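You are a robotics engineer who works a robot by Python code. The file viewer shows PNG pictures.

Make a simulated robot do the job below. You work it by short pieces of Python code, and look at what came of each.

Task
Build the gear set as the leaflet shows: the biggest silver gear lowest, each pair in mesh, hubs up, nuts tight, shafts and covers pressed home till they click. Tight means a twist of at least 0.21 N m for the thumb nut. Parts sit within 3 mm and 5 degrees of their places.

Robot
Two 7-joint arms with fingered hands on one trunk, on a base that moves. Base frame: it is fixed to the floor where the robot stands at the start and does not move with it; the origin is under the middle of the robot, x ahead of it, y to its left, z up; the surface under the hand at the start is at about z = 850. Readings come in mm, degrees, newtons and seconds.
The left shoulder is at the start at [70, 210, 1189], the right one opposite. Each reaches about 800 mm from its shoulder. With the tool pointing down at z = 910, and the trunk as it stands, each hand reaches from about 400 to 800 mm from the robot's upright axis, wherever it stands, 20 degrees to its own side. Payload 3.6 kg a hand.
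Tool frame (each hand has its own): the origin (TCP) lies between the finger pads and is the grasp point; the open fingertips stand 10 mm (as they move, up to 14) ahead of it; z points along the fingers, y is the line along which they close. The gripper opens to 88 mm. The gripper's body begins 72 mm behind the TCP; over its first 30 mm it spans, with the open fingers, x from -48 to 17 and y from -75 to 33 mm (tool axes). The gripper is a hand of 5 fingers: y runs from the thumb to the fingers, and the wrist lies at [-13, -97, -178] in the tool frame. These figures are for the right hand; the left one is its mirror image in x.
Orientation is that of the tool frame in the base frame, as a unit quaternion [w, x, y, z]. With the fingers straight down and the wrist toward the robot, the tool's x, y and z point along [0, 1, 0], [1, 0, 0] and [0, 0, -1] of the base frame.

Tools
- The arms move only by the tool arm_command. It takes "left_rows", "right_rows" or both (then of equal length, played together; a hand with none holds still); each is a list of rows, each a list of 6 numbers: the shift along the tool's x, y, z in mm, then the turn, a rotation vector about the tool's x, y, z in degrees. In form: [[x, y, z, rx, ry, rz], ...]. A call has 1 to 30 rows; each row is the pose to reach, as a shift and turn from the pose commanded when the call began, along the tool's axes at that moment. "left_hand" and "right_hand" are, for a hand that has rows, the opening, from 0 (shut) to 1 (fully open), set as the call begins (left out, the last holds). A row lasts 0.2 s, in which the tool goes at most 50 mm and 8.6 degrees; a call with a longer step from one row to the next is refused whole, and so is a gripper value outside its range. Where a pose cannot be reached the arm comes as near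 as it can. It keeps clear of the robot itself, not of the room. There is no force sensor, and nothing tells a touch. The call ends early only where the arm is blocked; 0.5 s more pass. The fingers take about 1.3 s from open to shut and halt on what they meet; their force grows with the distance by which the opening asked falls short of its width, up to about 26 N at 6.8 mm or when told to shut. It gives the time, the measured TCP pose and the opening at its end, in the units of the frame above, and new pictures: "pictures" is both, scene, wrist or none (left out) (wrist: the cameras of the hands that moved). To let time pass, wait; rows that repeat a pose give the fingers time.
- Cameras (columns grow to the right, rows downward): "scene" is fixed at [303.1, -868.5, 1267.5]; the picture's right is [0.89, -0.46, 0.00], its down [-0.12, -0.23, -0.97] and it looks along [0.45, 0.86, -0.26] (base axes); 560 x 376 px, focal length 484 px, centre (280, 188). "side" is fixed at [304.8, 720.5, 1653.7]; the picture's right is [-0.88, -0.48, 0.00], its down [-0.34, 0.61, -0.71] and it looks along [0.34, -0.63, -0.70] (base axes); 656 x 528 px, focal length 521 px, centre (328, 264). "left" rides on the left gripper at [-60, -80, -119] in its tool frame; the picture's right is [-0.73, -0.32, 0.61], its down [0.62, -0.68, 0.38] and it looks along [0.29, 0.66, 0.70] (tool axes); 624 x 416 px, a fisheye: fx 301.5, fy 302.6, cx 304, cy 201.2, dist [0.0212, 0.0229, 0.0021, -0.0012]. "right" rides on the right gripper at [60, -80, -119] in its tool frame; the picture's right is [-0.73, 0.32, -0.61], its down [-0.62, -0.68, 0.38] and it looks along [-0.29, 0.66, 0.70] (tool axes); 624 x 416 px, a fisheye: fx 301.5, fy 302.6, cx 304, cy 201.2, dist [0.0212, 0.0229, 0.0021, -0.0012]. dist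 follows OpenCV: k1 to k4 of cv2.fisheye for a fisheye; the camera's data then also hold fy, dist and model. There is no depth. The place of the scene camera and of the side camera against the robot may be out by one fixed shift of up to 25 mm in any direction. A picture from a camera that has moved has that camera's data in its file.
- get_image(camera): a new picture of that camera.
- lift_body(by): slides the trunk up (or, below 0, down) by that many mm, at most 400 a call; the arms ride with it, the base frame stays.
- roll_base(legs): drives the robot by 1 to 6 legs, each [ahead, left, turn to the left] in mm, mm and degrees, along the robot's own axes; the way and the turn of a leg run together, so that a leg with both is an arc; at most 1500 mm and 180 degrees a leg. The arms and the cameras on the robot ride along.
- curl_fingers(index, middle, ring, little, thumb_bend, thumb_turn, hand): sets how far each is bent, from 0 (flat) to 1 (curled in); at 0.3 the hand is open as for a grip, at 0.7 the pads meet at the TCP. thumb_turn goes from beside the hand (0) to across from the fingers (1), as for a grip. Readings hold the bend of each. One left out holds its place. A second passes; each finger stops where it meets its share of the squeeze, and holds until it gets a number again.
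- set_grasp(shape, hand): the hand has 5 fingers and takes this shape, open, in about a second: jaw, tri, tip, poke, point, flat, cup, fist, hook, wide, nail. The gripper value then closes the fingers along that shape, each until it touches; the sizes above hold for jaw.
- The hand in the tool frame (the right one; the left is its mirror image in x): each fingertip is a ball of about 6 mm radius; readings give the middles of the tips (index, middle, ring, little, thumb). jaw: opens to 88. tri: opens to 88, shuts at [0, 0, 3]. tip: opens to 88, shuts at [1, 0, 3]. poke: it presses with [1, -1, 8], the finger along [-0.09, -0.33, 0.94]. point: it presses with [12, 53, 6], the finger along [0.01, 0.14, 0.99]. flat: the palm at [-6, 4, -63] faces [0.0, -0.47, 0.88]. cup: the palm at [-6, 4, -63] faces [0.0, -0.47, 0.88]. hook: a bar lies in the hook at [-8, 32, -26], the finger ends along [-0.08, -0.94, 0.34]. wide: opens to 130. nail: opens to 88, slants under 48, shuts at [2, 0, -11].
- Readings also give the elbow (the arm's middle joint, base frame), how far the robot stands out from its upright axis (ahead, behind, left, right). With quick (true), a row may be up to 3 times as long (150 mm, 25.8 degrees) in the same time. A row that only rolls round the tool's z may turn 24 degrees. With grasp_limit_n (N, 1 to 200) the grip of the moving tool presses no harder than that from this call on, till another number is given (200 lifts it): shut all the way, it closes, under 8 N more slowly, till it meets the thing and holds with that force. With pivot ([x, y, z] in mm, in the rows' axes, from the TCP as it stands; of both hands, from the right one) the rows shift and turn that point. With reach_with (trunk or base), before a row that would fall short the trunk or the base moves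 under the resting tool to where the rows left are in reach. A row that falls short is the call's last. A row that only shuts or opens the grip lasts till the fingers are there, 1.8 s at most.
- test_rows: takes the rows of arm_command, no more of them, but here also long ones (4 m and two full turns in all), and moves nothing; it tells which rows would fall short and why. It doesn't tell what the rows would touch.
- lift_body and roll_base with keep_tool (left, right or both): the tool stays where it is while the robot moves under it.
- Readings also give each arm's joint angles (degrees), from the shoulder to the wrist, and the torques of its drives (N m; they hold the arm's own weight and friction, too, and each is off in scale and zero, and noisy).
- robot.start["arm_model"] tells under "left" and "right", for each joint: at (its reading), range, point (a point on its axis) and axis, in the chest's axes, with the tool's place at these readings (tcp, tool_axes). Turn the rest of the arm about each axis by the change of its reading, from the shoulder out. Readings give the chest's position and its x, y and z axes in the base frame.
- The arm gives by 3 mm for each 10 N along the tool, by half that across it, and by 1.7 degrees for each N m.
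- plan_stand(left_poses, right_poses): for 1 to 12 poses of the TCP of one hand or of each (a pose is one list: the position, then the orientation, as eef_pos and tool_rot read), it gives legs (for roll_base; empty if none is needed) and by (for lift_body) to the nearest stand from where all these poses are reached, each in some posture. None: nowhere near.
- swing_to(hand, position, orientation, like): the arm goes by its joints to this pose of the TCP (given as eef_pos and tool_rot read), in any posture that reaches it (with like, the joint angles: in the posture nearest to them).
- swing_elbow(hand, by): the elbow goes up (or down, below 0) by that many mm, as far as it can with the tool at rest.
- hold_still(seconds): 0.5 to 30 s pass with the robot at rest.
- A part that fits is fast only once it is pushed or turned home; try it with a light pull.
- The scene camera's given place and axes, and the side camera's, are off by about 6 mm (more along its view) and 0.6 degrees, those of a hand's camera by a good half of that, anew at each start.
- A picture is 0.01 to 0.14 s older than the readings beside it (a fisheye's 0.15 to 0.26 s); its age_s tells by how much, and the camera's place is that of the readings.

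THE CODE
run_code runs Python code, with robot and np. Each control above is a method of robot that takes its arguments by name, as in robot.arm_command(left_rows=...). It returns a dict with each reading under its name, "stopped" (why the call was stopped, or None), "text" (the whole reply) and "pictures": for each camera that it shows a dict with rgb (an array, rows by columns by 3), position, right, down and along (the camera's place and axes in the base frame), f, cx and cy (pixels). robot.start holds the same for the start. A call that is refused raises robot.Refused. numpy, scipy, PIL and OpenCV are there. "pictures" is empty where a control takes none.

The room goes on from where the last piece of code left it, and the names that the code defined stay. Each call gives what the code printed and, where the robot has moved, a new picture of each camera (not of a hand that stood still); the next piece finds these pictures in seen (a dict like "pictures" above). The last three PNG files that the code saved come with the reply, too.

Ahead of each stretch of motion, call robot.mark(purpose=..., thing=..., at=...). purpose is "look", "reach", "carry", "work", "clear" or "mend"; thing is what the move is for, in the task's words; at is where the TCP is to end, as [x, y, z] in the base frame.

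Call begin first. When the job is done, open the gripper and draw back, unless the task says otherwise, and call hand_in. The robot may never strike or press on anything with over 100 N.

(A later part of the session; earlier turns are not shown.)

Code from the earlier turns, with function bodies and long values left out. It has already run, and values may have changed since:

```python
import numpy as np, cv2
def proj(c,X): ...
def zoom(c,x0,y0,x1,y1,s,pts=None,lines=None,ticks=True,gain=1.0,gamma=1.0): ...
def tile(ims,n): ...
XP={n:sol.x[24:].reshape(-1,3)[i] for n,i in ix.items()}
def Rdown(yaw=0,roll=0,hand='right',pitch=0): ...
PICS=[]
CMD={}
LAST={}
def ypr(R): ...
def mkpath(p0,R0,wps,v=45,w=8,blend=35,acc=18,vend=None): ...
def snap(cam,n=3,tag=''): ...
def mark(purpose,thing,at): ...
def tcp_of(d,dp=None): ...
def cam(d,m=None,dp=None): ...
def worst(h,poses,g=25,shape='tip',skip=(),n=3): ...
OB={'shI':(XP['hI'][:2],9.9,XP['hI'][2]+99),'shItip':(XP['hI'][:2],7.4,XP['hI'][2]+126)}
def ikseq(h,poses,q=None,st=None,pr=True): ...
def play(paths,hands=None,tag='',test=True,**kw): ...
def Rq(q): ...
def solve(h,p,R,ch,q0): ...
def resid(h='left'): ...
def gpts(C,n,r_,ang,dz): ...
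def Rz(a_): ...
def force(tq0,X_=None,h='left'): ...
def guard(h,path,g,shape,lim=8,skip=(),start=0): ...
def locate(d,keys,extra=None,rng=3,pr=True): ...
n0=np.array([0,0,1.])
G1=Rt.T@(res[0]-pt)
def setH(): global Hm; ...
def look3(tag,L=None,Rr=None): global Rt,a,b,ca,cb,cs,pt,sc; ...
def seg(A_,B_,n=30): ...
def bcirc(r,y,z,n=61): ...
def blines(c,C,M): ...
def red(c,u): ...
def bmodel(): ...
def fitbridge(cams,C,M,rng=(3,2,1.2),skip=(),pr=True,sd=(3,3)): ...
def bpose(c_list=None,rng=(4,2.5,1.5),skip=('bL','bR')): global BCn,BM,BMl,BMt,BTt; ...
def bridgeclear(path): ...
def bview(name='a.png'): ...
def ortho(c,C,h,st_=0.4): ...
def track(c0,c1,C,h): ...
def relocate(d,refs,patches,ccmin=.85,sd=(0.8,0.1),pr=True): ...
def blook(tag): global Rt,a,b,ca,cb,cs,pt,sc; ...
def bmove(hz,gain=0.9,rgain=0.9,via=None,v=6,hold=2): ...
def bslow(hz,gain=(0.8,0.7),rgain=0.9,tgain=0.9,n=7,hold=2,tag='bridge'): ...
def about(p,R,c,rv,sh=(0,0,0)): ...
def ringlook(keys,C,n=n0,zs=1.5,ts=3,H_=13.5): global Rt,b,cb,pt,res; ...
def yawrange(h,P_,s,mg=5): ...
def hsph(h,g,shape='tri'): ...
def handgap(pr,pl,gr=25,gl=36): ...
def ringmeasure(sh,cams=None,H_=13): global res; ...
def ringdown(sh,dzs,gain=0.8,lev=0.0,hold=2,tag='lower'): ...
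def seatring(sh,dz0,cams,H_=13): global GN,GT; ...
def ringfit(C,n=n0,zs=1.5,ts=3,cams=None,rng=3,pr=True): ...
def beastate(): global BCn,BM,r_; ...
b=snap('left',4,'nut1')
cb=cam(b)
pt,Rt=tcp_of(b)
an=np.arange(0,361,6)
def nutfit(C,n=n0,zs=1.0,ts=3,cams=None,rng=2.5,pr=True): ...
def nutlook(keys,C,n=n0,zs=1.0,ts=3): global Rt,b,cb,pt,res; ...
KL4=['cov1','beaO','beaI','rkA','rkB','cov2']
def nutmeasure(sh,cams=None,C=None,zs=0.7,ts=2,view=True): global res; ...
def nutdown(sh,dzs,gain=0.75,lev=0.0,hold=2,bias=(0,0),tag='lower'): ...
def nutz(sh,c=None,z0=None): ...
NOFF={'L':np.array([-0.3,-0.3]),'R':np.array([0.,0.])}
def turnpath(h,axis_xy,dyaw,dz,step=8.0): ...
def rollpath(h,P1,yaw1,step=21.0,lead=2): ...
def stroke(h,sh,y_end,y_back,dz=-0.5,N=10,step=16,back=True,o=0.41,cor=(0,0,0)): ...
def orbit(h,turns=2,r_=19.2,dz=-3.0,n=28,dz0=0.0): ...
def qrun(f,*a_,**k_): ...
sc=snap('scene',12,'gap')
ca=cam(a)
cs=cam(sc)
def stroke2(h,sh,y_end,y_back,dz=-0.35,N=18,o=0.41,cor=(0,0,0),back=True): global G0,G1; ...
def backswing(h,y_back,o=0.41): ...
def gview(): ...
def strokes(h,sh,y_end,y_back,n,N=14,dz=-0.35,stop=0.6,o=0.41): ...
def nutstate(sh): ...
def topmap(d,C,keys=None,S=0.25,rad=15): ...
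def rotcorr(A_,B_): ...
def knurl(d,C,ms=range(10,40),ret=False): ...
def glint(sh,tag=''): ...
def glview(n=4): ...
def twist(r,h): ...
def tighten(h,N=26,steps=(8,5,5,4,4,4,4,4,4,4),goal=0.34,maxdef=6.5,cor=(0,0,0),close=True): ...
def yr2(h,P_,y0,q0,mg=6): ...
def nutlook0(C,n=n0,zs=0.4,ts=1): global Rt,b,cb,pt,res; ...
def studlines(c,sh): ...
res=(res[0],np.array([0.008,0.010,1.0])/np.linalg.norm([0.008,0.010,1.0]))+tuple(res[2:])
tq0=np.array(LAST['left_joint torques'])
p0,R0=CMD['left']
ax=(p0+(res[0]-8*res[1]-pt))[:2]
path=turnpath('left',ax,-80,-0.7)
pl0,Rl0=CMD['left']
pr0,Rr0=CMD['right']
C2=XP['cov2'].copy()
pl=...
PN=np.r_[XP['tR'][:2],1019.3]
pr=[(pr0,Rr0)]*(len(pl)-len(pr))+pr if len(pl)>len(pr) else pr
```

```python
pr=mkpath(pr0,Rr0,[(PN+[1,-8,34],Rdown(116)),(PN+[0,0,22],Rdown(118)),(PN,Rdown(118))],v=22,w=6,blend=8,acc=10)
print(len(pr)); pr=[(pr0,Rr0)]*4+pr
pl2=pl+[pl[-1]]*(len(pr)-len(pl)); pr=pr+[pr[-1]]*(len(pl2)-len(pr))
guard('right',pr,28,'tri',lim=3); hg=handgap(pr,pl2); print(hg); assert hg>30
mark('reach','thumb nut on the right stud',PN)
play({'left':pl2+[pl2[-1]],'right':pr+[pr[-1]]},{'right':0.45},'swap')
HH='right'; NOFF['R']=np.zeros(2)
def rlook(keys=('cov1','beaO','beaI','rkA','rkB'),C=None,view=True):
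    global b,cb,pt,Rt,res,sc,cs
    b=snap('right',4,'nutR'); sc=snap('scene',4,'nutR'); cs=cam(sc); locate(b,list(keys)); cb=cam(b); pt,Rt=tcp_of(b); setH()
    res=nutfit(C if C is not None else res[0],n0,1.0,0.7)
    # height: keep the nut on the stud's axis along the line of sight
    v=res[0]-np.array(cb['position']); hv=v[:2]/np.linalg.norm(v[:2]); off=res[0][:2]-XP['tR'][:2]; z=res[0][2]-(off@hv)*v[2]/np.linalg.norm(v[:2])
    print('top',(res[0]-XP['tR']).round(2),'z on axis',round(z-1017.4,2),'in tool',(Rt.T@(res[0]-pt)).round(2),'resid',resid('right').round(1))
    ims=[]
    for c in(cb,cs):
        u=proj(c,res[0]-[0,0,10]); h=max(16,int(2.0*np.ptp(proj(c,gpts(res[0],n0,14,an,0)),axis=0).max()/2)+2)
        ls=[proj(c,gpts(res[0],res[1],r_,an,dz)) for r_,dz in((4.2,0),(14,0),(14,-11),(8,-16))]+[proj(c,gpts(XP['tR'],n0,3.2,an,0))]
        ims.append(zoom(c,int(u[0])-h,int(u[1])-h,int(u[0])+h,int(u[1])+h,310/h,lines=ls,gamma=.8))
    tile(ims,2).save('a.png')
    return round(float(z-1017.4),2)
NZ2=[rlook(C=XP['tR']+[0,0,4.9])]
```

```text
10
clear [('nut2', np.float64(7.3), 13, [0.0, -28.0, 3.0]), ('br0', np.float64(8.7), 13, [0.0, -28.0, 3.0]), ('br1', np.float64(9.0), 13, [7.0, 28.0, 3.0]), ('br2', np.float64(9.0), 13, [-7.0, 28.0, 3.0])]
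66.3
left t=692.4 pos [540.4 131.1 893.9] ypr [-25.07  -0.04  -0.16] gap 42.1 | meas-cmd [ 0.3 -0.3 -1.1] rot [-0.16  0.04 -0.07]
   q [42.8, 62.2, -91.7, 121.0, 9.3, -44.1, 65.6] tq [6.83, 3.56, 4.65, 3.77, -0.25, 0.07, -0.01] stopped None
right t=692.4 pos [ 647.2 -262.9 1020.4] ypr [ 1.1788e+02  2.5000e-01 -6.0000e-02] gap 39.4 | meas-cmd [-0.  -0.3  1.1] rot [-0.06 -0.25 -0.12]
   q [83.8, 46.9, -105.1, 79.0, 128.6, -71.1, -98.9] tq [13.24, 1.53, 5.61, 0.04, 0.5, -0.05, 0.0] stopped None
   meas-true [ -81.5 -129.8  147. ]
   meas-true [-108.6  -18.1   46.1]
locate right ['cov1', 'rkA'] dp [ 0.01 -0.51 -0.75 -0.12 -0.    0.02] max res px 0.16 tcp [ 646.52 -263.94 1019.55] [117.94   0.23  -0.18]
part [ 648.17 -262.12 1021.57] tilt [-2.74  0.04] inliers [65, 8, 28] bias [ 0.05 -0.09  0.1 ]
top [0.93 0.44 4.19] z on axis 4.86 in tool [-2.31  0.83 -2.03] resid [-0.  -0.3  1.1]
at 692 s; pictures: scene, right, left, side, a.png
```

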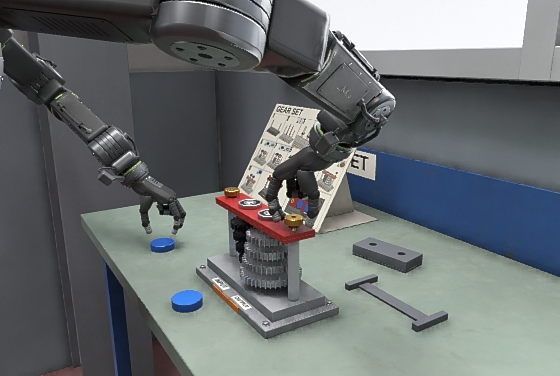

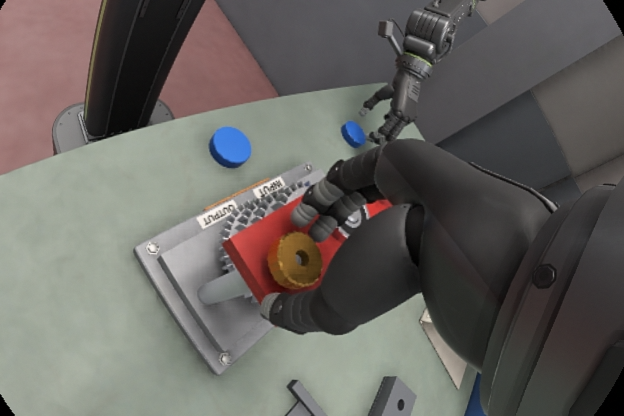

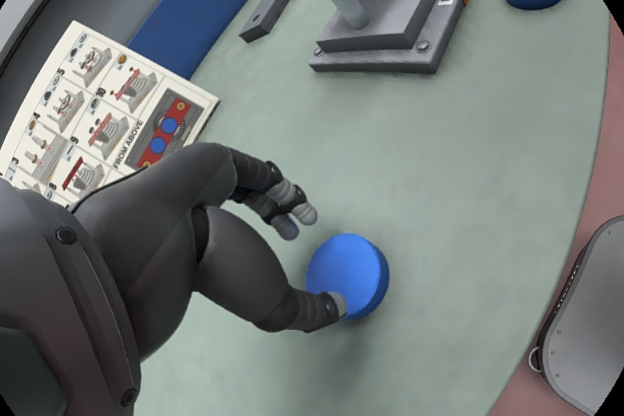

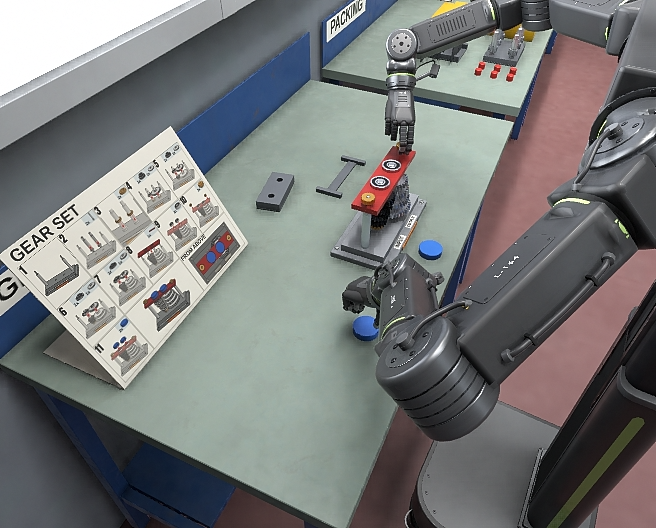

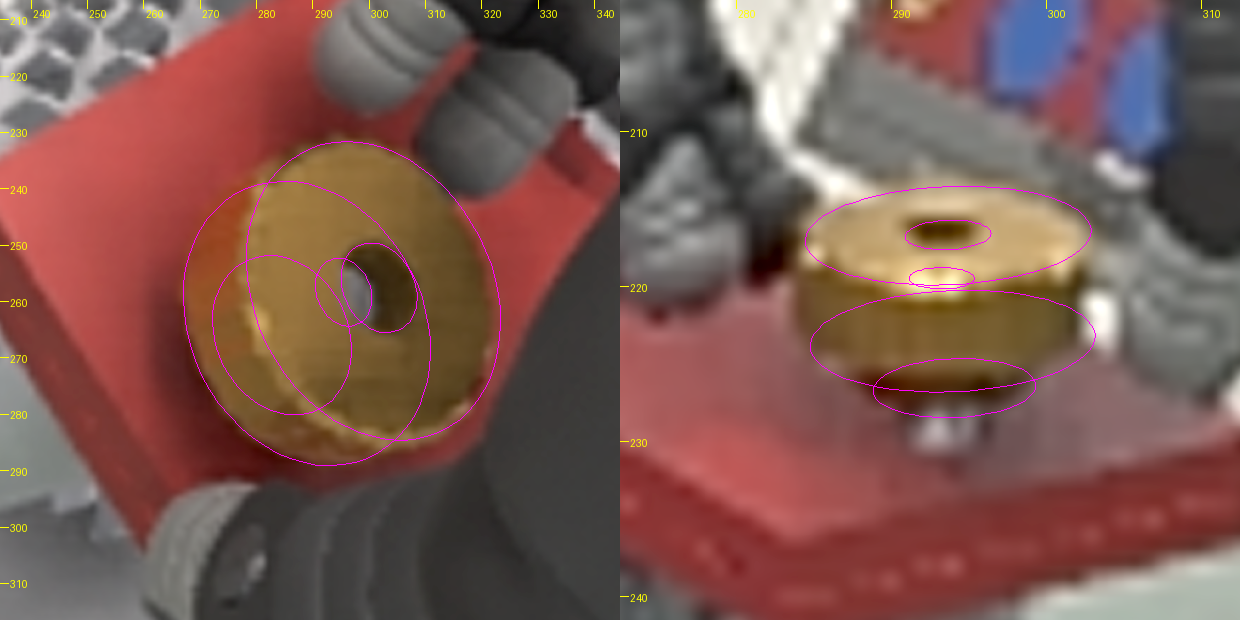

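```python
mark('work','thumb nut on the right stud',[647.2,-262.6,1016])
p0,R0=CMD['right']
guard('right',[(p0-[0,0,5],Rdown(y)) for y in range(118,-9,-14)],26,'tri',lim=2,skip=('nut2','studR'))
def rstrokes(n,N=13,dz=-0.44,cor0=(0,0,0),y0=118,y1=-8):
    for i in range(n):
        _,t1=qrun(stroke2,'right','R',y1,y0,dz=dz,N=N,cor=cor0 if i==0 else (0,0,0),o=0.41)
        z,t2=qrun(rlook); NZ2.append(z)
        L_=[l for l in t1.split('\n') if 'gap' in l]; tw=twist(G1['r'],'right')
        print(L_[0][:140]); print(L_[1][:150]); print('   twist',round(tw,3),'thumb',G1['r']['right_fingertips'][4],G1['r']['right_joint angles'],t2.split('\n')[-2])
        if t1.count('stopped None')<3: print(t1); break
        if tw>0.2 or abs(G1['r']['right_fingertips'][4][0])>4: break
    print(NZ2)
rstrokes(3,cor0=(0.5,0.6,-0.5))
```

```text
clear [('br0', np.float64(3.5), 5, [0.0, -26.0, 3.0]), ('br1', np.float64(4.0), 0, [7.0, 26.0, 3.0]), ('br2', np.float64(4.0), 0, [-7.0, 26.0, 3.0]), ('beaO', np.float64(12.6), 1, [-7.0, 34.0, -8.0])]
right t=694.2 pos [ 647.1 -262.6 1018.9] ypr [ 1.1788e+02  2.5000e-01 -6.0000e-02] gap 21.6 | meas-cmd [-0.6 -0.6  0.1] rot [-0.06 -0.25 -0.
right t=698.3 pos [ 647.4 -262.3 1019.4] ypr [-7.87  0.32 -0.02] gap 20.9 | meas-cmd [-0.3 -0.3  1. ] rot [-0.02 -0.32  0.13]
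   twist 0.044 thumb [0.4, -16.9, 1.6] [85.1, 56.6, -110.4, 121.3, 34.1, -66.1, 90.8] top [ 1.65 -0.48  3.95] z on axis 3.71 in tool [-1.27 -1.13 -2.77] resid [ 0.1 -0.   0.8]
right t=703.8 pos [ 647.7 -261.9 1017.9] ypr [1.1802e+02 2.2000e-01 6.0000e-02] gap 22.4 | meas-cmd [-0.   0.1 -0.5] rot [ 0.06 -0.22  0.02]
right t=707.8 pos [ 647.7 -261.7 1017.9] ypr [-8.03  0.08 -0.09] gap 21.2 | meas-cmd [-0.   0.3 -0. ] rot [-0.09 -0.08 -0.03]
   twist 0.044 thumb [-0.1, -18.2, 1.9] [85.5, 56.4, -110.9, 121.0, 34.4, -65.9, 91.1] top [1.58 0.49 3.92] z on axis 4.8 in tool [-1.52 -0.55 -2.55] resid [-0.5 -0.1  0.2]
right t=713.0 pos [ 647.4 -262.  1017.9] ypr [118.02   0.     0.  ] gap 21.1 | meas-cmd [-0.3 -0.  -0. ] rot [0.   0.   0.02]
right t=717.1 pos [ 647.7 -263.6 1018.4] ypr [-7.87  0.48 -0.03] gap 22.1 | meas-cmd [-0.  -1.6  0.9] rot [-0.03 -0.48  0.13]
   twist 0.019 thumb [-0.7, -18.1, 2.0] [83.7, 56.8, -109.0, 121.1, 33.8, -66.4, 90.4] top [ 2.4  -0.37  3.28] z on axis 3.32 in tool [-1.44 -0.77 -2.91] resid [-0.  -2.   0.9]
[4.86, 3.71, 4.8, 3.32]
at 721 s; pictures: scene, side, a.png
```

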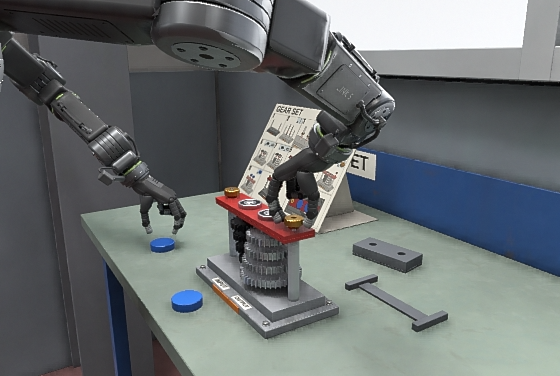

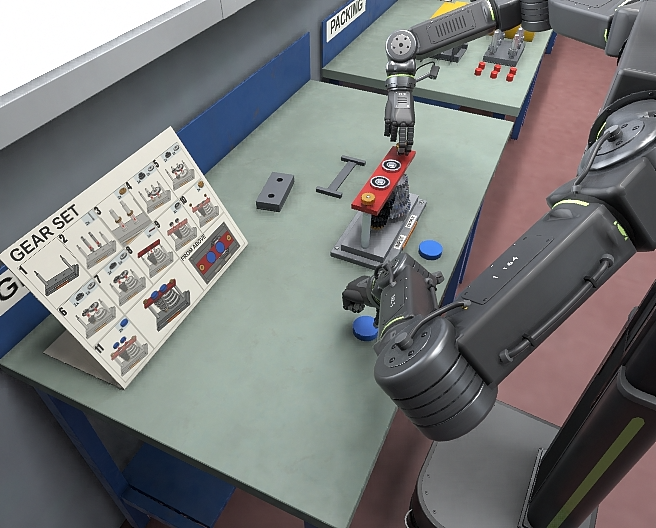

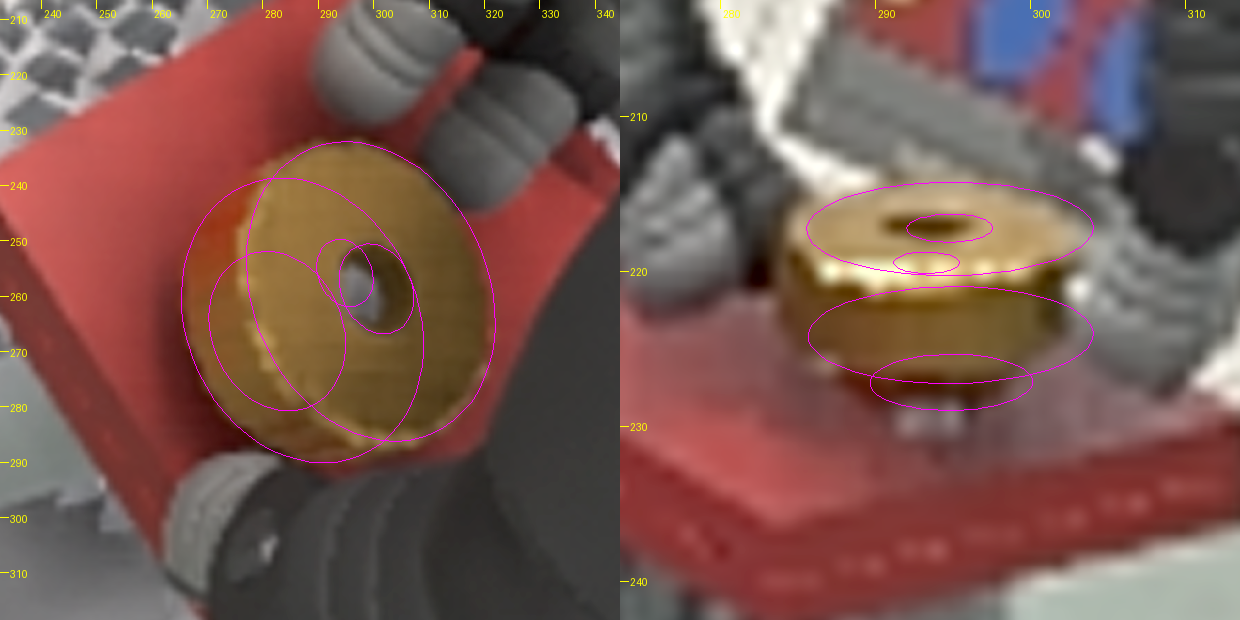

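```python
rstrokes(6)
```

```text
right t=722.6 pos [ 648.  -263.3 1018.3] ypr [1.1788e+02 2.2000e-01 6.0000e-02] gap 24.0 | meas-cmd [ 0.3 -1.3  0.8] rot [ 0.06 -0.22 -0.12]
right t=726.6 pos [ 648.6 -262.4 1018. ] ypr [-7.7   0.09  0.08] gap 23.0 | meas-cmd [ 0.9 -0.4  1. ] rot [ 0.08 -0.09  0.3 ]
   twist 0.028 thumb [0.7, -18.5, 2.1] [83.9, 57.0, -109.2, 121.0, 34.2, -65.9, 90.0] top [ 2.   -1.19  4.39] z on axis 3.42 in tool [-0.86 -1.66 -3.95] resid [ 0.8 -0.2  1.1]
right t=731.8 pos [ 646.9 -261.9 1018.4] ypr [ 1.1777e+02  1.4000e-01 -8.0000e-02] gap 21.5 | meas-cmd [-0.8  0.1  1.4] rot [-0.08 -0.14 -0.
right t=735.8 pos [ 647.2 -262.4 1018.3] ypr [-7.87  0.25  0.06] gap 19.7 | meas-cmd [-0.5 -0.4  1.7] rot [ 0.06 -0.25  0.13]
   twist 0.037 thumb [0.9, -18.1, 2.4] [82.2, 56.6, -108.2, 120.4, 33.2, -66.1, 90.1] top [ 1.03 -0.84  4.23] z on axis 3.45 in tool [-1.32 -1.01 -3.9 ] resid [-0.8 -0.2  2. ]
right t=741.3 pos [ 646.6 -262.2 1018.6] ypr [ 1.1788e+02  2.5000e-01 -6.0000e-02] gap 20.2 | meas-cmd [-1.1 -0.2  2. ] rot [-0.06 -0.25 -0.
right t=745.3 pos [ 647.6 -262.  1017.4] ypr [-8.03  0.24 -0.1 ] gap 20.7 | meas-cmd [-0.1 -0.   1.2] rot [-0.1  -0.24 -0.03]
   twist 0.069 thumb [0.0, -18.7, 2.1] [83.6, 56.7, -109.0, 120.9, 33.9, -66.4, 90.3] top [ 1.57  2.49 -0.76] z on axis 2.45 in tool [-2.74  0.94  0.61] resid [-0.9  0.2  1.1]
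right t=750.5 pos [ 646.7 -261.7 1016.8] ypr [117.88   0.28  -0.17] gap 20.4 | meas-cmd [-1.   0.3  0.6] rot [-0.17 -0.28 -0.12]
right t=754.5 pos [ 646.9 -262.  1017.2] ypr [-7.87  0.41  0.05] gap 19.2 | meas-cmd [-0.8 -0.   1.5] rot [ 0.05 -0.41  0.13]
   twist 0.045 thumb [0.7, -17.9, 1.4] [82.6, 56.9, -108.1, 120.8, 33.6, -66.3, 90.0] top [1.22 0.25 1.13] z on axis 1.66 in tool [-1.1  -1.02 -1.13] resid [-1.3  0.2  2. ]
right t=759.8 pos [ 646.6 -261.8 1016.8] ypr [117.77   0.28  -0.17] gap 19.9 | meas-cmd [-1.1  0.2  1.1] rot [-0.17 -0.28 -0.23]
right t=763.7 pos [ 647.7 -262.  1016.2] ypr [-8.03  0.25  0.06] gap 18.8 | meas-cmd [-0.  -0.   0.9] rot [ 0.06 -0.25 -0.03]
   twist 0.048 thumb [-0.3, -17.5, 1.8] [83.5, 56.8, -109.1, 120.9, 33.9, -66.1, 90.2] top [ 1.94 -1.    1.79] z on axis 1.02 in tool [-0.25 -1.45 -2.8 ] resid [-1.   0.4  1.5]
right t=769.0 pos [ 646.6 -261.8 1016.3] ypr [1.1766e+02 1.1000e-01 3.0000e-02] gap 21.8 | meas-cmd [-1.1  0.2  1. ] rot [ 0.03 -0.11 -0.34]
right t=773.0 pos [ 646.3 -261.7 1016.4] ypr [-7.87  0.33  0.14] gap 19.4 | meas-cmd [-1.4  0.3  1.6] rot [ 0.14 -0.33  0.13]
   twist 0.01 thumb [-0.3, -18.5, 1.7] [83.9, 56.5, -110.3, 120.8, 33.0, -65.6, 91.3] top [0.91 0.18 0.63] z on axis 1.03 in tool [-1.79 -1.06 -2.05] resid [-1.6 -0.3  1. ]
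[4.86, 3.71, 4.8, 3.32, 3.42, 3.45, 2.45, 1.66, 1.02, 1.03]
at 777 s; pictures: scene, side, a.png
```

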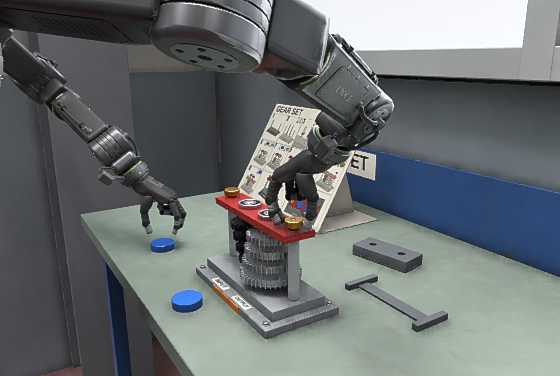

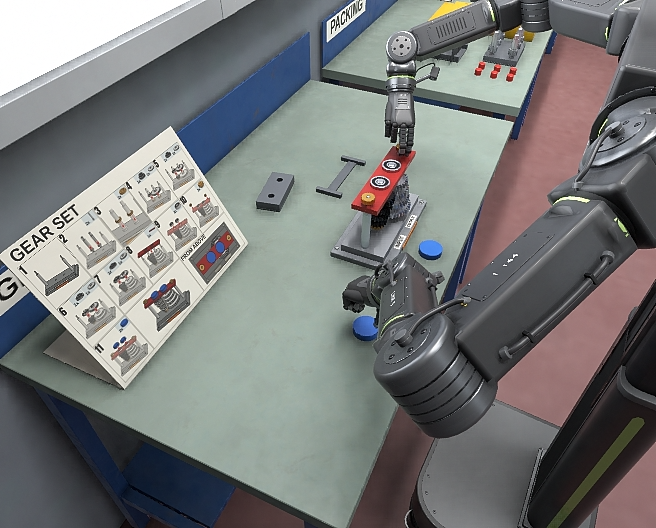

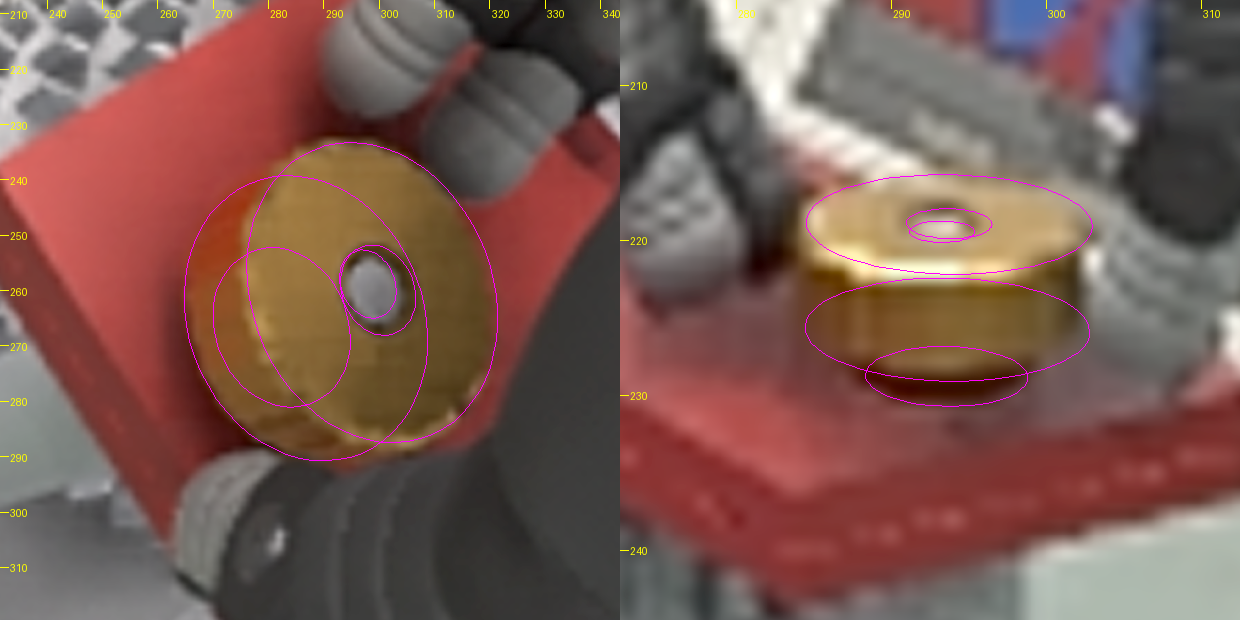

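```python
print('open baseline',[round(twist(d['r'],'right'),3) for d in PICS if d['cam']=='right' and d['tag']=='nutR'])
rstrokes(1,cor0=(0,0,-0.3))
def seatstroke(h,y_end,N=24,seg=21,trig=0.13,dz=-0.07):
    p0,R0=CMD[h]; qrun(play,{h:[(p0,R0)]*3},{h:0.0},'close',grasp_limit_n=N)
    print('closed',round(twist(LAST,h),3),LAST[h+'_fingertips'][4],resid(h).round(1))
    while ypr(CMD[h][1])[0]>y_end+1:
        p0,R0=CMD[h]; d=max(-seg,y_end-ypr(R0)[0])
        qrun(play,{h:[(p0+[0,0,dz*s],Rz(d*s)@R0) for s in(0.3,0.7,1)]},None,'seat')
        tw=twist(LAST,h); ft=LAST[h+'_fingertips']
        print('yaw',round(ypr(CMD[h][1])[0],1),'twist',round(tw,3),'tips',ft[0],ft[1],ft[4],'resid',resid(h).round(1))
        if tw>trig or abs(ft[4][0])>4: return True
    return False
hit_=seatstroke('right',-8)
print(hit_)
```

```text
open baseline [-0.032, -0.064, -0.067, -0.096, -0.062, -0.002, -0.071, -0.047, -0.074, -0.009]
right t=778.3 pos [ 646.3 -262.5 1015.8] ypr [ 1.1802e+02  2.5000e-01 -6.0000e-02] gap 23.1 | meas-cmd [-1.4 -0.5  1.3] rot [-0.06 -0.25  0.
right t=782.3 pos [ 647.6 -262.4 1014.5] ypr [-7.87  0.25  0.06] gap 22.1 | meas-cmd [-0.1 -0.4  0.4] rot [ 0.06 -0.25  0.13]
   twist 0.048 thumb [0.1, -17.9, 2.1] [82.2, 56.7, -108.3, 120.4, 33.1, -65.9, 90.2] top [ 1.21 -0.38  0.85] z on axis 0.65 in tool [-1.86 -0.92 -2.43] resid [-1.7 -0.7  1.5]
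[4.86, 3.71, 4.8, 3.32, 3.42, 3.45, 2.45, 1.66, 1.02, 1.03, 0.65]
closed -0.014 [-0.9, -16.7, 1.4] [ 0.2 -0.9  1.1]
yaw 97.0 twist 0.04 tips [8.1, 14.4, 2.6] [-8.5, 15.2, 2.8] [-1.4, -16.9, 2.2] resid [ 0.2 -0.9  1.3]
yaw 76.0 twist 0.058 tips [7.3, 15.0, 2.4] [-8.4, 15.1, 3.6] [-0.2, -16.9, 1.9] resid [ 0.4 -0.6  1.6]
yaw 55.0 twist 0.0 tips [6.1, 15.5, 2.7] [-7.4, 16.4, 2.9] [0.1, -18.1, 1.7] resid [-0.8  0.4  1.5]
yaw 34.0 twist 0.078 tips [6.1, 15.5, 2.7] [-7.4, 16.4, 2.9] [-2.5, -16.8, 2.1] resid [-1.9  1.5  1. ]
yaw 13.0 twist 0.043 tips [6.1, 15.5, 2.7] [-7.4, 16.4, 2.9] [-2.5, -16.8, 2.1] resid [-1.7  1.4  1.3]
yaw -8.0 twist 0.067 tips [6.1, 15.5, 2.7] [-7.4, 16.4, 2.9] [-0.8, -16.6, 1.8] resid [-0.1  0.1  0.6]
False
at 795 s; pictures: scene, right, side, a.png
```

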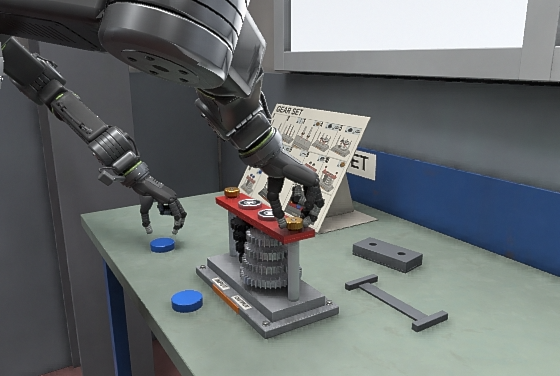

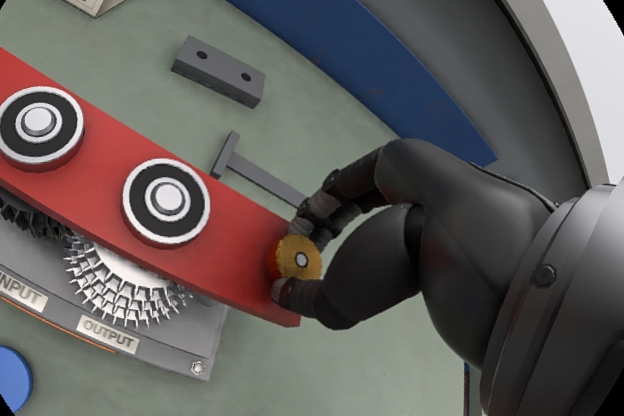

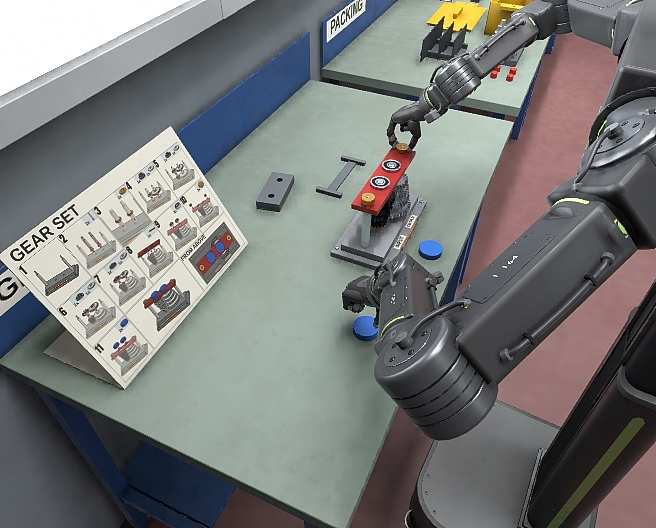

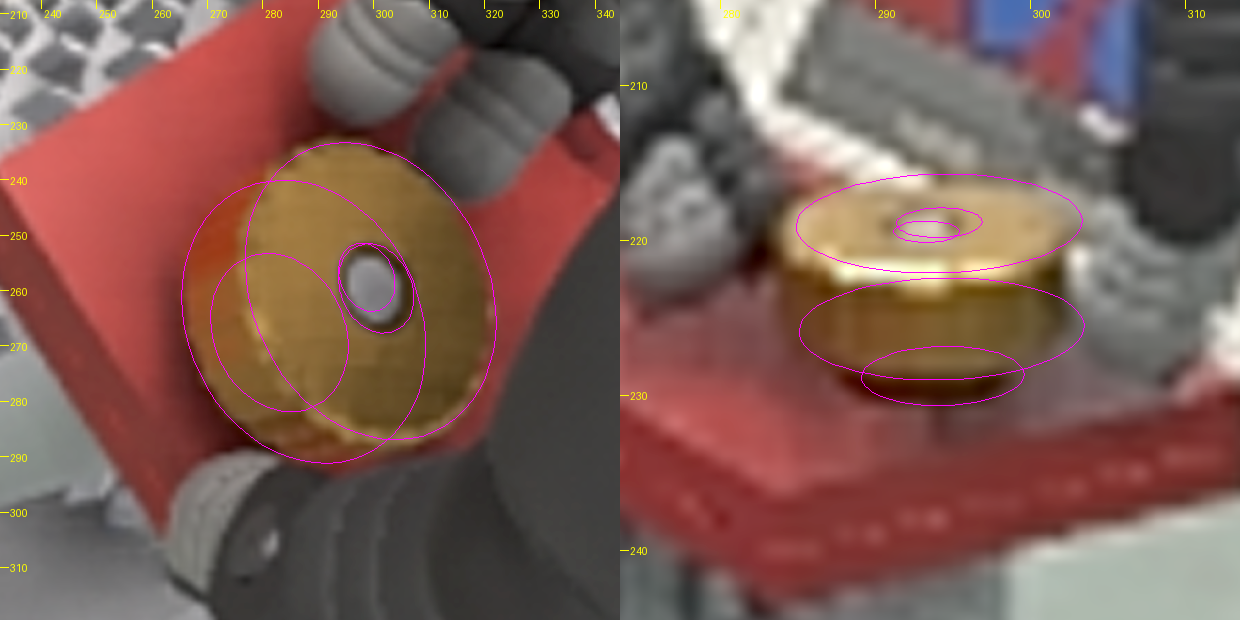

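```python
backswing('right',105)
hit_=seatstroke('right',-8,N=26,seg=16,trig=0.12,dz=-0.05)
print(hit_)
```

```text
right t=798.3 pos [ 647.1 -262.4 1014.7] ypr [104.82   0.     0.  ] gap 36.3 | meas-cmd [-0.6 -0.4  1. ] rot [ 0.    0.   -0.18]
   q [82.9, 50.9, -104.2, 84.1, 127.3, -62.5, -87.7] tq [13.39, 1.02, 5.41, -0.03, 0.47, -0.03, -0.01] stopped None
   meas-true [-109.4  -17.8   46. ]
closed -0.035 [0.0, -17.3, 1.6] [-1.  -0.8  1.4]
yaw 89.0 twist 0.039 tips [5.9, 15.9, 4.5] [-9.2, 15.2, 2.9] [0.0, -17.3, 1.6] resid [-1.2 -0.4  1.5]
yaw 73.0 twist 0.028 tips [5.7, 15.5, 2.9] [-9.2, 15.2, 2.9] [-1.9, -16.6, 1.9] resid [-3.   0.6  2.3]
yaw 57.0 twist -0.033 tips [6.0, 14.6, 2.6] [-9.2, 15.2, 2.9] [-1.9, -16.6, 1.9] resid [-3.1  1.1  2.4]
yaw 41.0 twist 0.006 tips [6.0, 14.6, 2.6] [-9.2, 15.2, 2.9] [-2.8, -17.2, 2.2] resid [-2.6  1.   1.1]
yaw 25.0 twist 0.086 tips [6.0, 14.6, 2.6] [-9.2, 15.2, 2.9] [-4.3, -17.0, 2.0] resid [-1.5  1.8  1.4]
True
at 806 s; pictures: scene, right, side
```

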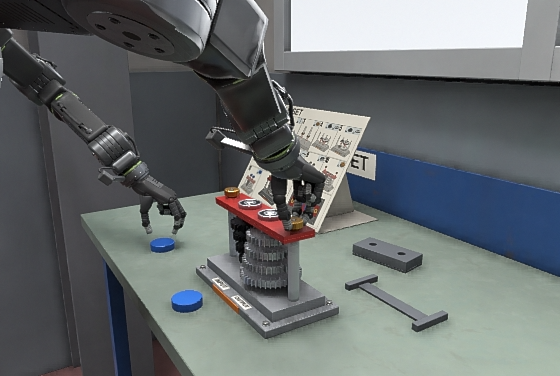

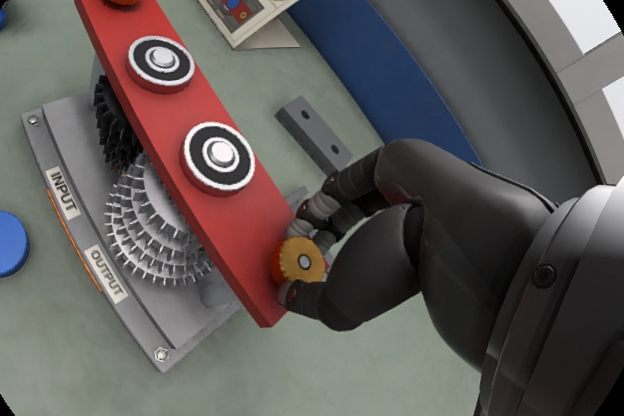

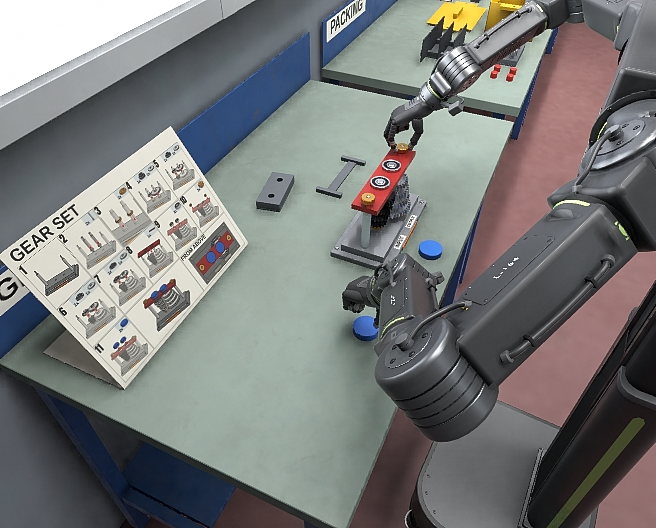

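```python
p2,R2=CMD['right']; path=rollpath('right',p2,75,lead=2)
play({'right':path+[(p2+[-1.0,0.7,0.6],path[-1][1])]*2},{'right':0.41},'back')
rlook(); print(twist(LAST,'right'))
tighten('right',N=26,steps=(8,7,6,5,5,5,5,5,5,5,5,5,5),goal=0.30,maxdef=5.0)
```

```text
right t=809.0 pos [ 646.3 -262.  1014.9] ypr [74.83  0.1  -0.13] gap 35.9 | meas-cmd [-0.4 -0.7  0.9] rot [-0.13 -0.1  -0.17]
   q [86.6, 58.8, -110.5, 97.9, 116.7, -39.7, -54.7] tq [10.68, 0.5, 5.88, -0.05, 0.4, 0.24, -0.03] stopped None
   meas-true [-109.8  -18.6   45.8]
locate right ['cov1', 'beaO', 'beaI'] dp [ 0.24  0.04 -0.92  0.08 -0.01 -0.29] max res px 0.42 tcp [ 646.68 -261.77 1014.37] [ 7.458e+01  1.900e-01 -4.000e-02]
part [ 647.77 -262.58 1017.45] tilt [-1.32 -0.77] inliers [72, 35, 23] bias [ 0.06 -0.57  0.06]
top [ 0.52 -0.03  0.06] z on axis 0.51 in tool [-1.28 -0.49 -3.08] resid [-0.4 -0.7  0.9]
-0.11247904255079205
closed -0.042 [[6.9, 16.2, 2.3], [-7.0, 17.1, 3.4], [-20.8, -6.2, -51.7], [-30.9, -6.2, -57.4], [0.9, -16.8, 2.6]] [-0.9 -1.2  0.6]
yaw 67.0 twist 0.063 tips [7.5, 14.8, 2.9] [-5.8, 17.8, 2.3] [-1.0, -17.4, 1.8] resid [-1.2 -0.2  1.3] [-0.03, 1.15, -0.01]
yaw 60.0 twist 0.124 tips [7.5, 14.8, 2.9] [-5.8, 17.8, 2.3] [-2.8, -17.3, 2.3] resid [-1.5  0.2  1.2] [-0.08, 1.17, 0.05]
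yaw 54.0 twist 0.134 tips [8.9, 14.8, 3.0] [-7.1, 16.9, 3.1] [-2.4, -15.6, 1.7] resid [-0.4 -1.  -0.6] [0.39, 0.79, 0.21]
yaw 49.0 twist 0.08 tips [7.8, 15.2, 3.1] [-9.6, 15.5, 2.1] [-1.2, -15.5, 2.2] resid [-1.9 -0.   0.8] [0.28, 0.71, 0.16]
yaw 44.0 twist 0.138 tips [8.0, 15.9, 2.7] [-7.0, 15.9, 2.7] [1.1, -15.8, 2.4] resid [ 0.2 -2.4  1.4] [0.51, 0.87, 0.28]
yaw 39.0 twist 0.115 tips [8.0, 15.9, 2.7] [-6.8, 16.7, 3.3] [-1.1, -16.3, 2.4] resid [-0.3 -2.1  1.4] [0.45, 1.21, 0.29]
yaw 34.0 twist 0.27 tips [8.0, 15.9, 2.7] [-6.8, 16.7, 3.3] [-1.9, -15.5, 1.7] resid [-0.6 -1.7  1.4] [0.19, 1.03, 0.36]
yaw 29.0 twist 0.315 tips [8.0, 15.9, 2.7] [-6.8, 16.7, 3.3] [-1.9, -15.5, 1.7] resid [-0.3 -1.3 -0.1] [0.21, 0.91, 0.4]
at 818 s; pictures: scene, right, side, a.png
```

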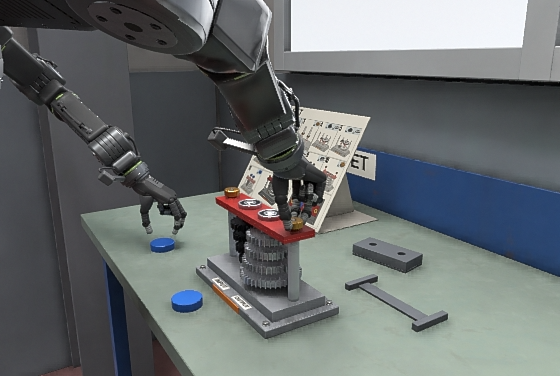

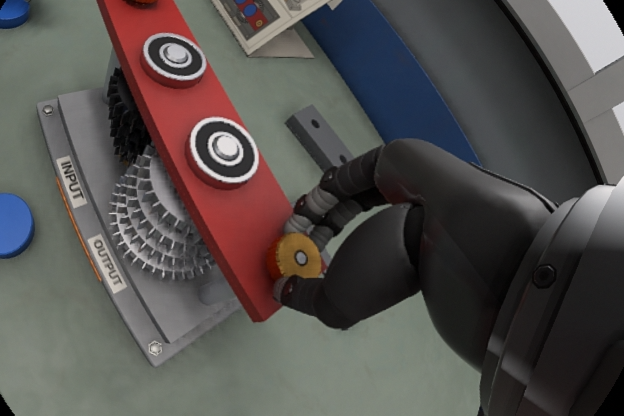

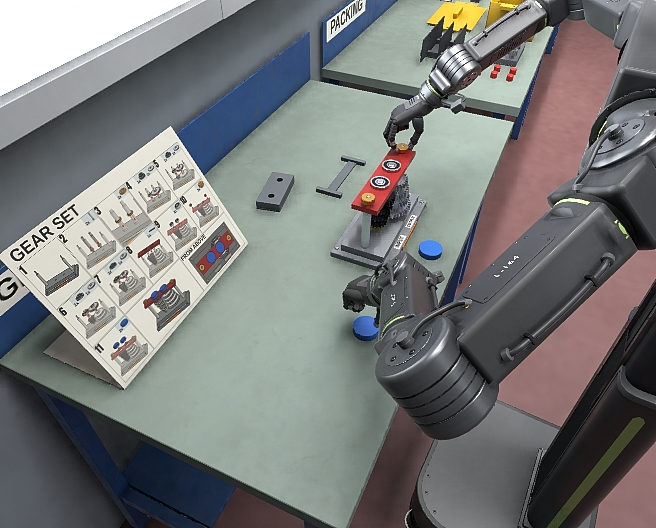

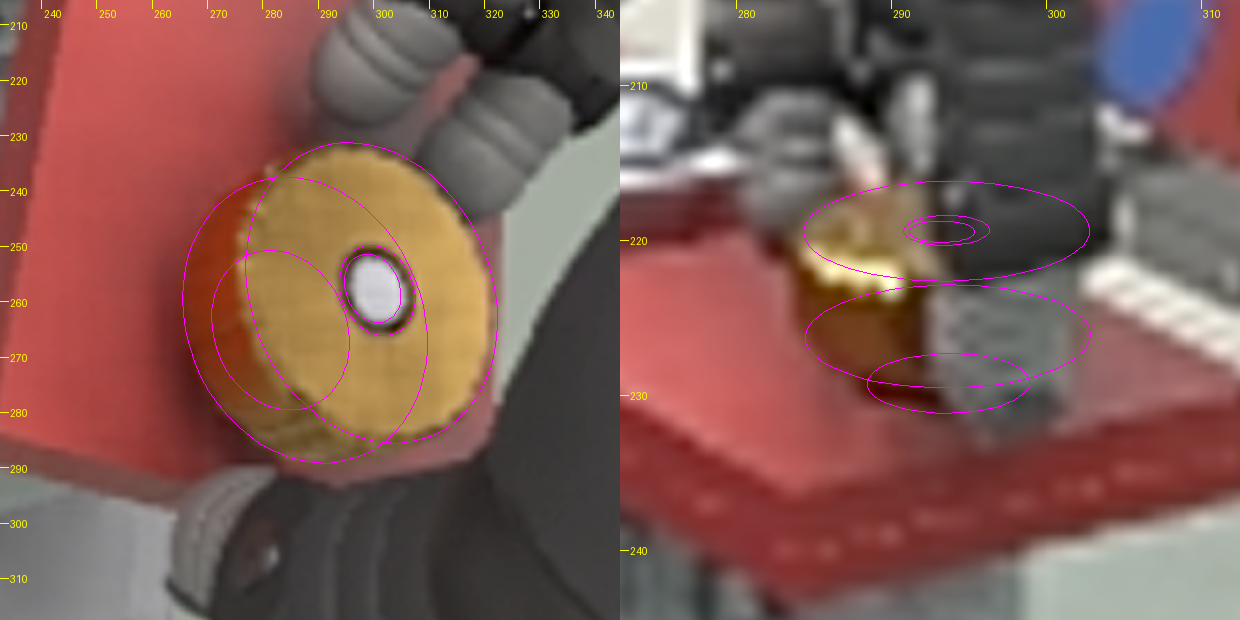

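```python
tighten('right',steps=(3.5,3),goal=0.35,maxdef=5.0,close=False)
```

```text
yaw 25.5 twist 0.354 tips [8.0, 15.9, 2.7] [-6.8, 16.7, 3.3] [-1.9, -15.5, 1.7] resid [-0.5 -1.1 -0.2] [0.24, 0.75, 0.42]
at 819 s; pictures: scene, right, side
```

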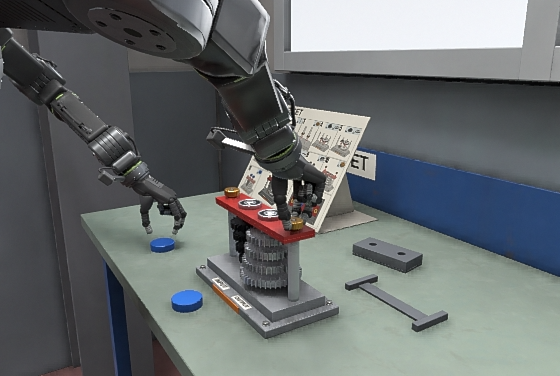

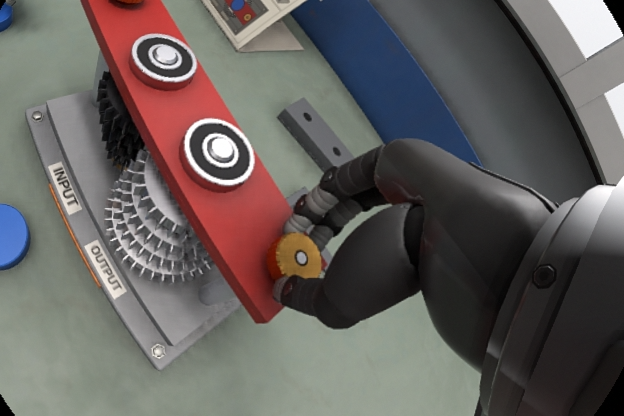

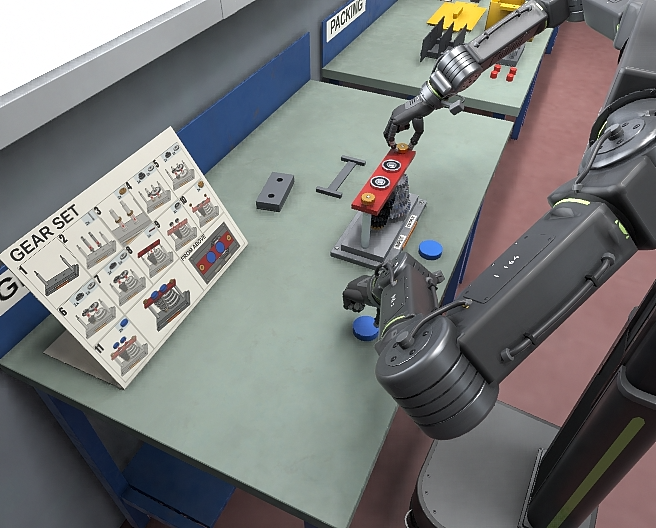

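```python
OB['nut2']=(XP['tR'][:2].copy(),14.2,1017.8)
ch=np.array(LAST['chest position']); C1=XP['cov1'].copy(); C2=XP['cov2'].copy()
for y in(10,20,30,40,50,60,70):
    P_=np.r_[C1[:2],861.5]
    print(y,worst('right',[(P_+[0,0,z],Rdown(y)) for z in(0,30,60,100,140)],40,'tri',skip=('table',),n=2))
    q,e,m=solve('right',P_,Rdown(y),ch,LAST['right_joint angles']); q2,e2,m2=solve('right',P_+[0,0,150],Rdown(y),ch,q); print('    ',q.round(),round(e,1),round(m),'|',q2.round(),round(e2,1),round(m2))
for y in(0,10,20,30,40):
    P_=np.r_[XP['tO'][:2],1012]; q,e,m=solve('right',P_,Rdown(y),ch,LAST['right_joint angles']); print('tO',y,q.round(),round(e,1),round(m),worst('right',[(P_,Rdown(y))],39,'tri',skip=('beaO','shO')+tuple('br%d'%i for i in range(9)),n=3))
for y in(0,-10,-20,-30,-40):
    P_=np.r_[XP['tI'][:2],1012]; q,e,m=solve('left',P_,Rdown(y),ch,[80,20,-100,100,40,-65,75]); print('tI',y,q.round(),round(e,1),round(m),worst('left',[(P_,Rdown(y))],39,'tri',skip=('beaI','shI')+tuple('br%d'%i for i in range(9)),n=3))
print(list(OB))
```

```text
10 [('foot', np.float64(3.7), 0, [-7.0, 48.0, -8.0]), ('plate', np.float64(23.2), 0, [-7.0, 48.0, -8.0])]
     [  50.   39. -110.  117.   -1.  -70.   98.] 0.0 11 | [  86.   39. -123.  141.   22.  -80.  108.] 0.0 1
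20 [('foot', np.float64(4.1), 0, [-7.0, 48.0, -8.0]), ('plate', np.float64(23.6), 0, [-7.0, 48.0, -8.0])]
     [  51.   42. -110.  117.   -1.  -61.   89.] 0.0 20 | [  67.   49. -103.  141.   20.  -76.   83.] 0.0 3
30 [('foot', np.float64(5.9), 0, [-7.0, 48.0, -8.0]), ('plate', np.float64(25.5), 0, [-7.0, 48.0, -8.0])]
     [  52.   44. -110.  117.    0.  -53.   80.] 0.0 27 | [  69.   52. -104.  140.   22.  -67.   73.] 0.0 4
40 [('foot', np.float64(9.1), 0, [-7.0, 48.0, -8.0]), ('plate', np.float64(28.7), 0, [-7.0, 48.0, -8.0])]
     [  53.   46. -110.  116.    4.  -44.   69.] 0.0 28 | [  71.   54. -106.  139.   27.  -57.   62.] 0.0 5
50 [('foot', np.float64(13.6), 0, [-7.0, 48.0, -8.0]), ('plate', np.float64(32.2), 0, [-36.0, 20.0, -33.0])]
     [  56.   47. -111.  114.   10.  -35.   58.] 0.0 30 | [  75.   56. -109.  137.   33.  -48.   50.] 0.0 7
60 [('foot', np.float64(19.3), 0, [-7.0, 48.0, -8.0]), ('plate', np.float64(31.0), 0, [-36.0, 20.0, -33.0])]
     [  60.   46. -115.  112.   18.  -27.   45.] 0.0 32 | [  82.   55. -115.  134.   41.  -39.   38.] 0.0 10
70 [('foot', np.float64(25.5), 0, [-36.0, 20.0, -33.0]), ('plate', np.float64(31.1), 0, [-36.0, 20.0, -33.0])]
     [  67.   44. -122.  109.   27.  -19.   34.] 0.0 25 | [  94.   52. -126.  131.   51.  -29.   27.] 0.0 13
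tO 0 [  81.   47. -107.  119.   33.  -68.   90.] 0.0 13 [('shOtip', np.float64(25.4), 0, [0.0, -39.0, 3.0]), ('S4', np.float64(25.9), 0, [0.0, -39.0, 3.0]), ('nut2', np.float64(27.1), 0, [-35.0, 9.0, -33.0])]
tO 10 [  82.   49. -108.  119.   34.  -59.   80.] 0.0 22 [('shOtip', np.float64(25.4), 0, [0.0, -39.0, 3.0]), ('S4', np.float64(25.9), 0, [0.0, -39.0, 3.0]), ('nut2', np.float64(28.5), 0, [-35.0, 4.0, -33.0])]
tO 20 [  83.   51. -110.  118.   37.  -51.   69.] 0.0 26 [('shOtip', np.float64(25.3), 0, [0.0, -39.0, 3.0]), ('S4', np.float64(25.9), 0, [0.0, -39.0, 3.0]), ('nut2', np.float64(30.7), 0, [-35.0, 4.0, -33.0])]
tO 30 [  85.   52. -112.  116.   43.  -42.   56.] 0.0 28 [('shOtip', np.float64(25.3), 0, [0.0, -39.0, 3.0]), ('S4', np.float64(25.9), 0, [0.0, -39.0, 3.0]), ('beaI', np.float64(29.4), 0, [7.0, 39.0, 3.0])]
tO 40 [  89.   52. -116.  113.   52.  -34.   41.] 0.0 31 [('beaI', np.float64(22.5), 0, [7.0, 39.0, 3.0]), ('shOtip', np.float64(25.3), 0, [0.0, -39.0, 3.0]), ('S4', np.float64(25.9), 0, [0.0, -39.0, 3.0])]
tI 0 [  80.    7. -105.   97.   40.  -80.  102.] 0.0 1 [('shItip', np.float64(25.3), 0, [-0.0, -39.0, 3.0]), ('B4', np.float64(26.1), 0, [-0.0, -39.0, 3.0]), ('nut1', np.float64(28.2), 0, [35.0, 4.0, -33.0])]
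tI -10 [  75.   11. -100.  100.   36.  -76.   89.] 0.0 5 [('shItip', np.float64(25.3), 0, [-0.0, -39.0, 3.0]), ('B4', np.float64(26.1), 0, [-0.0, -39.0, 3.0]), ('nut1', np.float64(30.2), 0, [35.0, 4.0, -33.0])]
tI -20 [  76.   14. -101.  101.   37.  -69.   80.] 0.0 12 [('shItip', np.float64(25.3), 0, [-0.0, -39.0, 3.0]), ('B4', np.float64(26.1), 0, [-0.0, -39.0, 3.0]), ('S4', np.float64(31.1), 0, [-7.0, 39.0, 3.0])]
tI -30 [  78.   16. -102.  101.   40.  -61.   71.] 0.0 20 [('beaO', np.float64(24.3), 0, [-7.0, 39.0, 3.0]), ('shItip', np.float64(25.3), 0, [-0.0, -39.0, 3.0]), ('B4', np.float64(26.1), 0, [-0.0, -39.0, 3.0])]
tI -40 [  79.   18. -103.  100.   44.  -53.   60.] 0.0 28 [('beaO', np.float64(17.2), 0, [-7.0, 43.0, -2.0]), ('shItip', np.float64(25.3), 0, [-0.0, -39.0, 3.0]), ('B4', np.float64(26.1), 0, [-0.0, -39.0, 3.0])]
['shI', 'shItip', 'shO', 'shOtip', 'B1', 'S1', 'B2', 'S2', 'B3', 'S3', 'B4', 'S4', 'br0', 'br1', 'br2', 'br3', 'br4', 'br5', 'br6', 'br7', 'br8', 'beaO', 'beaI', 'nut1', 'nut2']
at 819 s; pictures: none, as the robot has not moved
```

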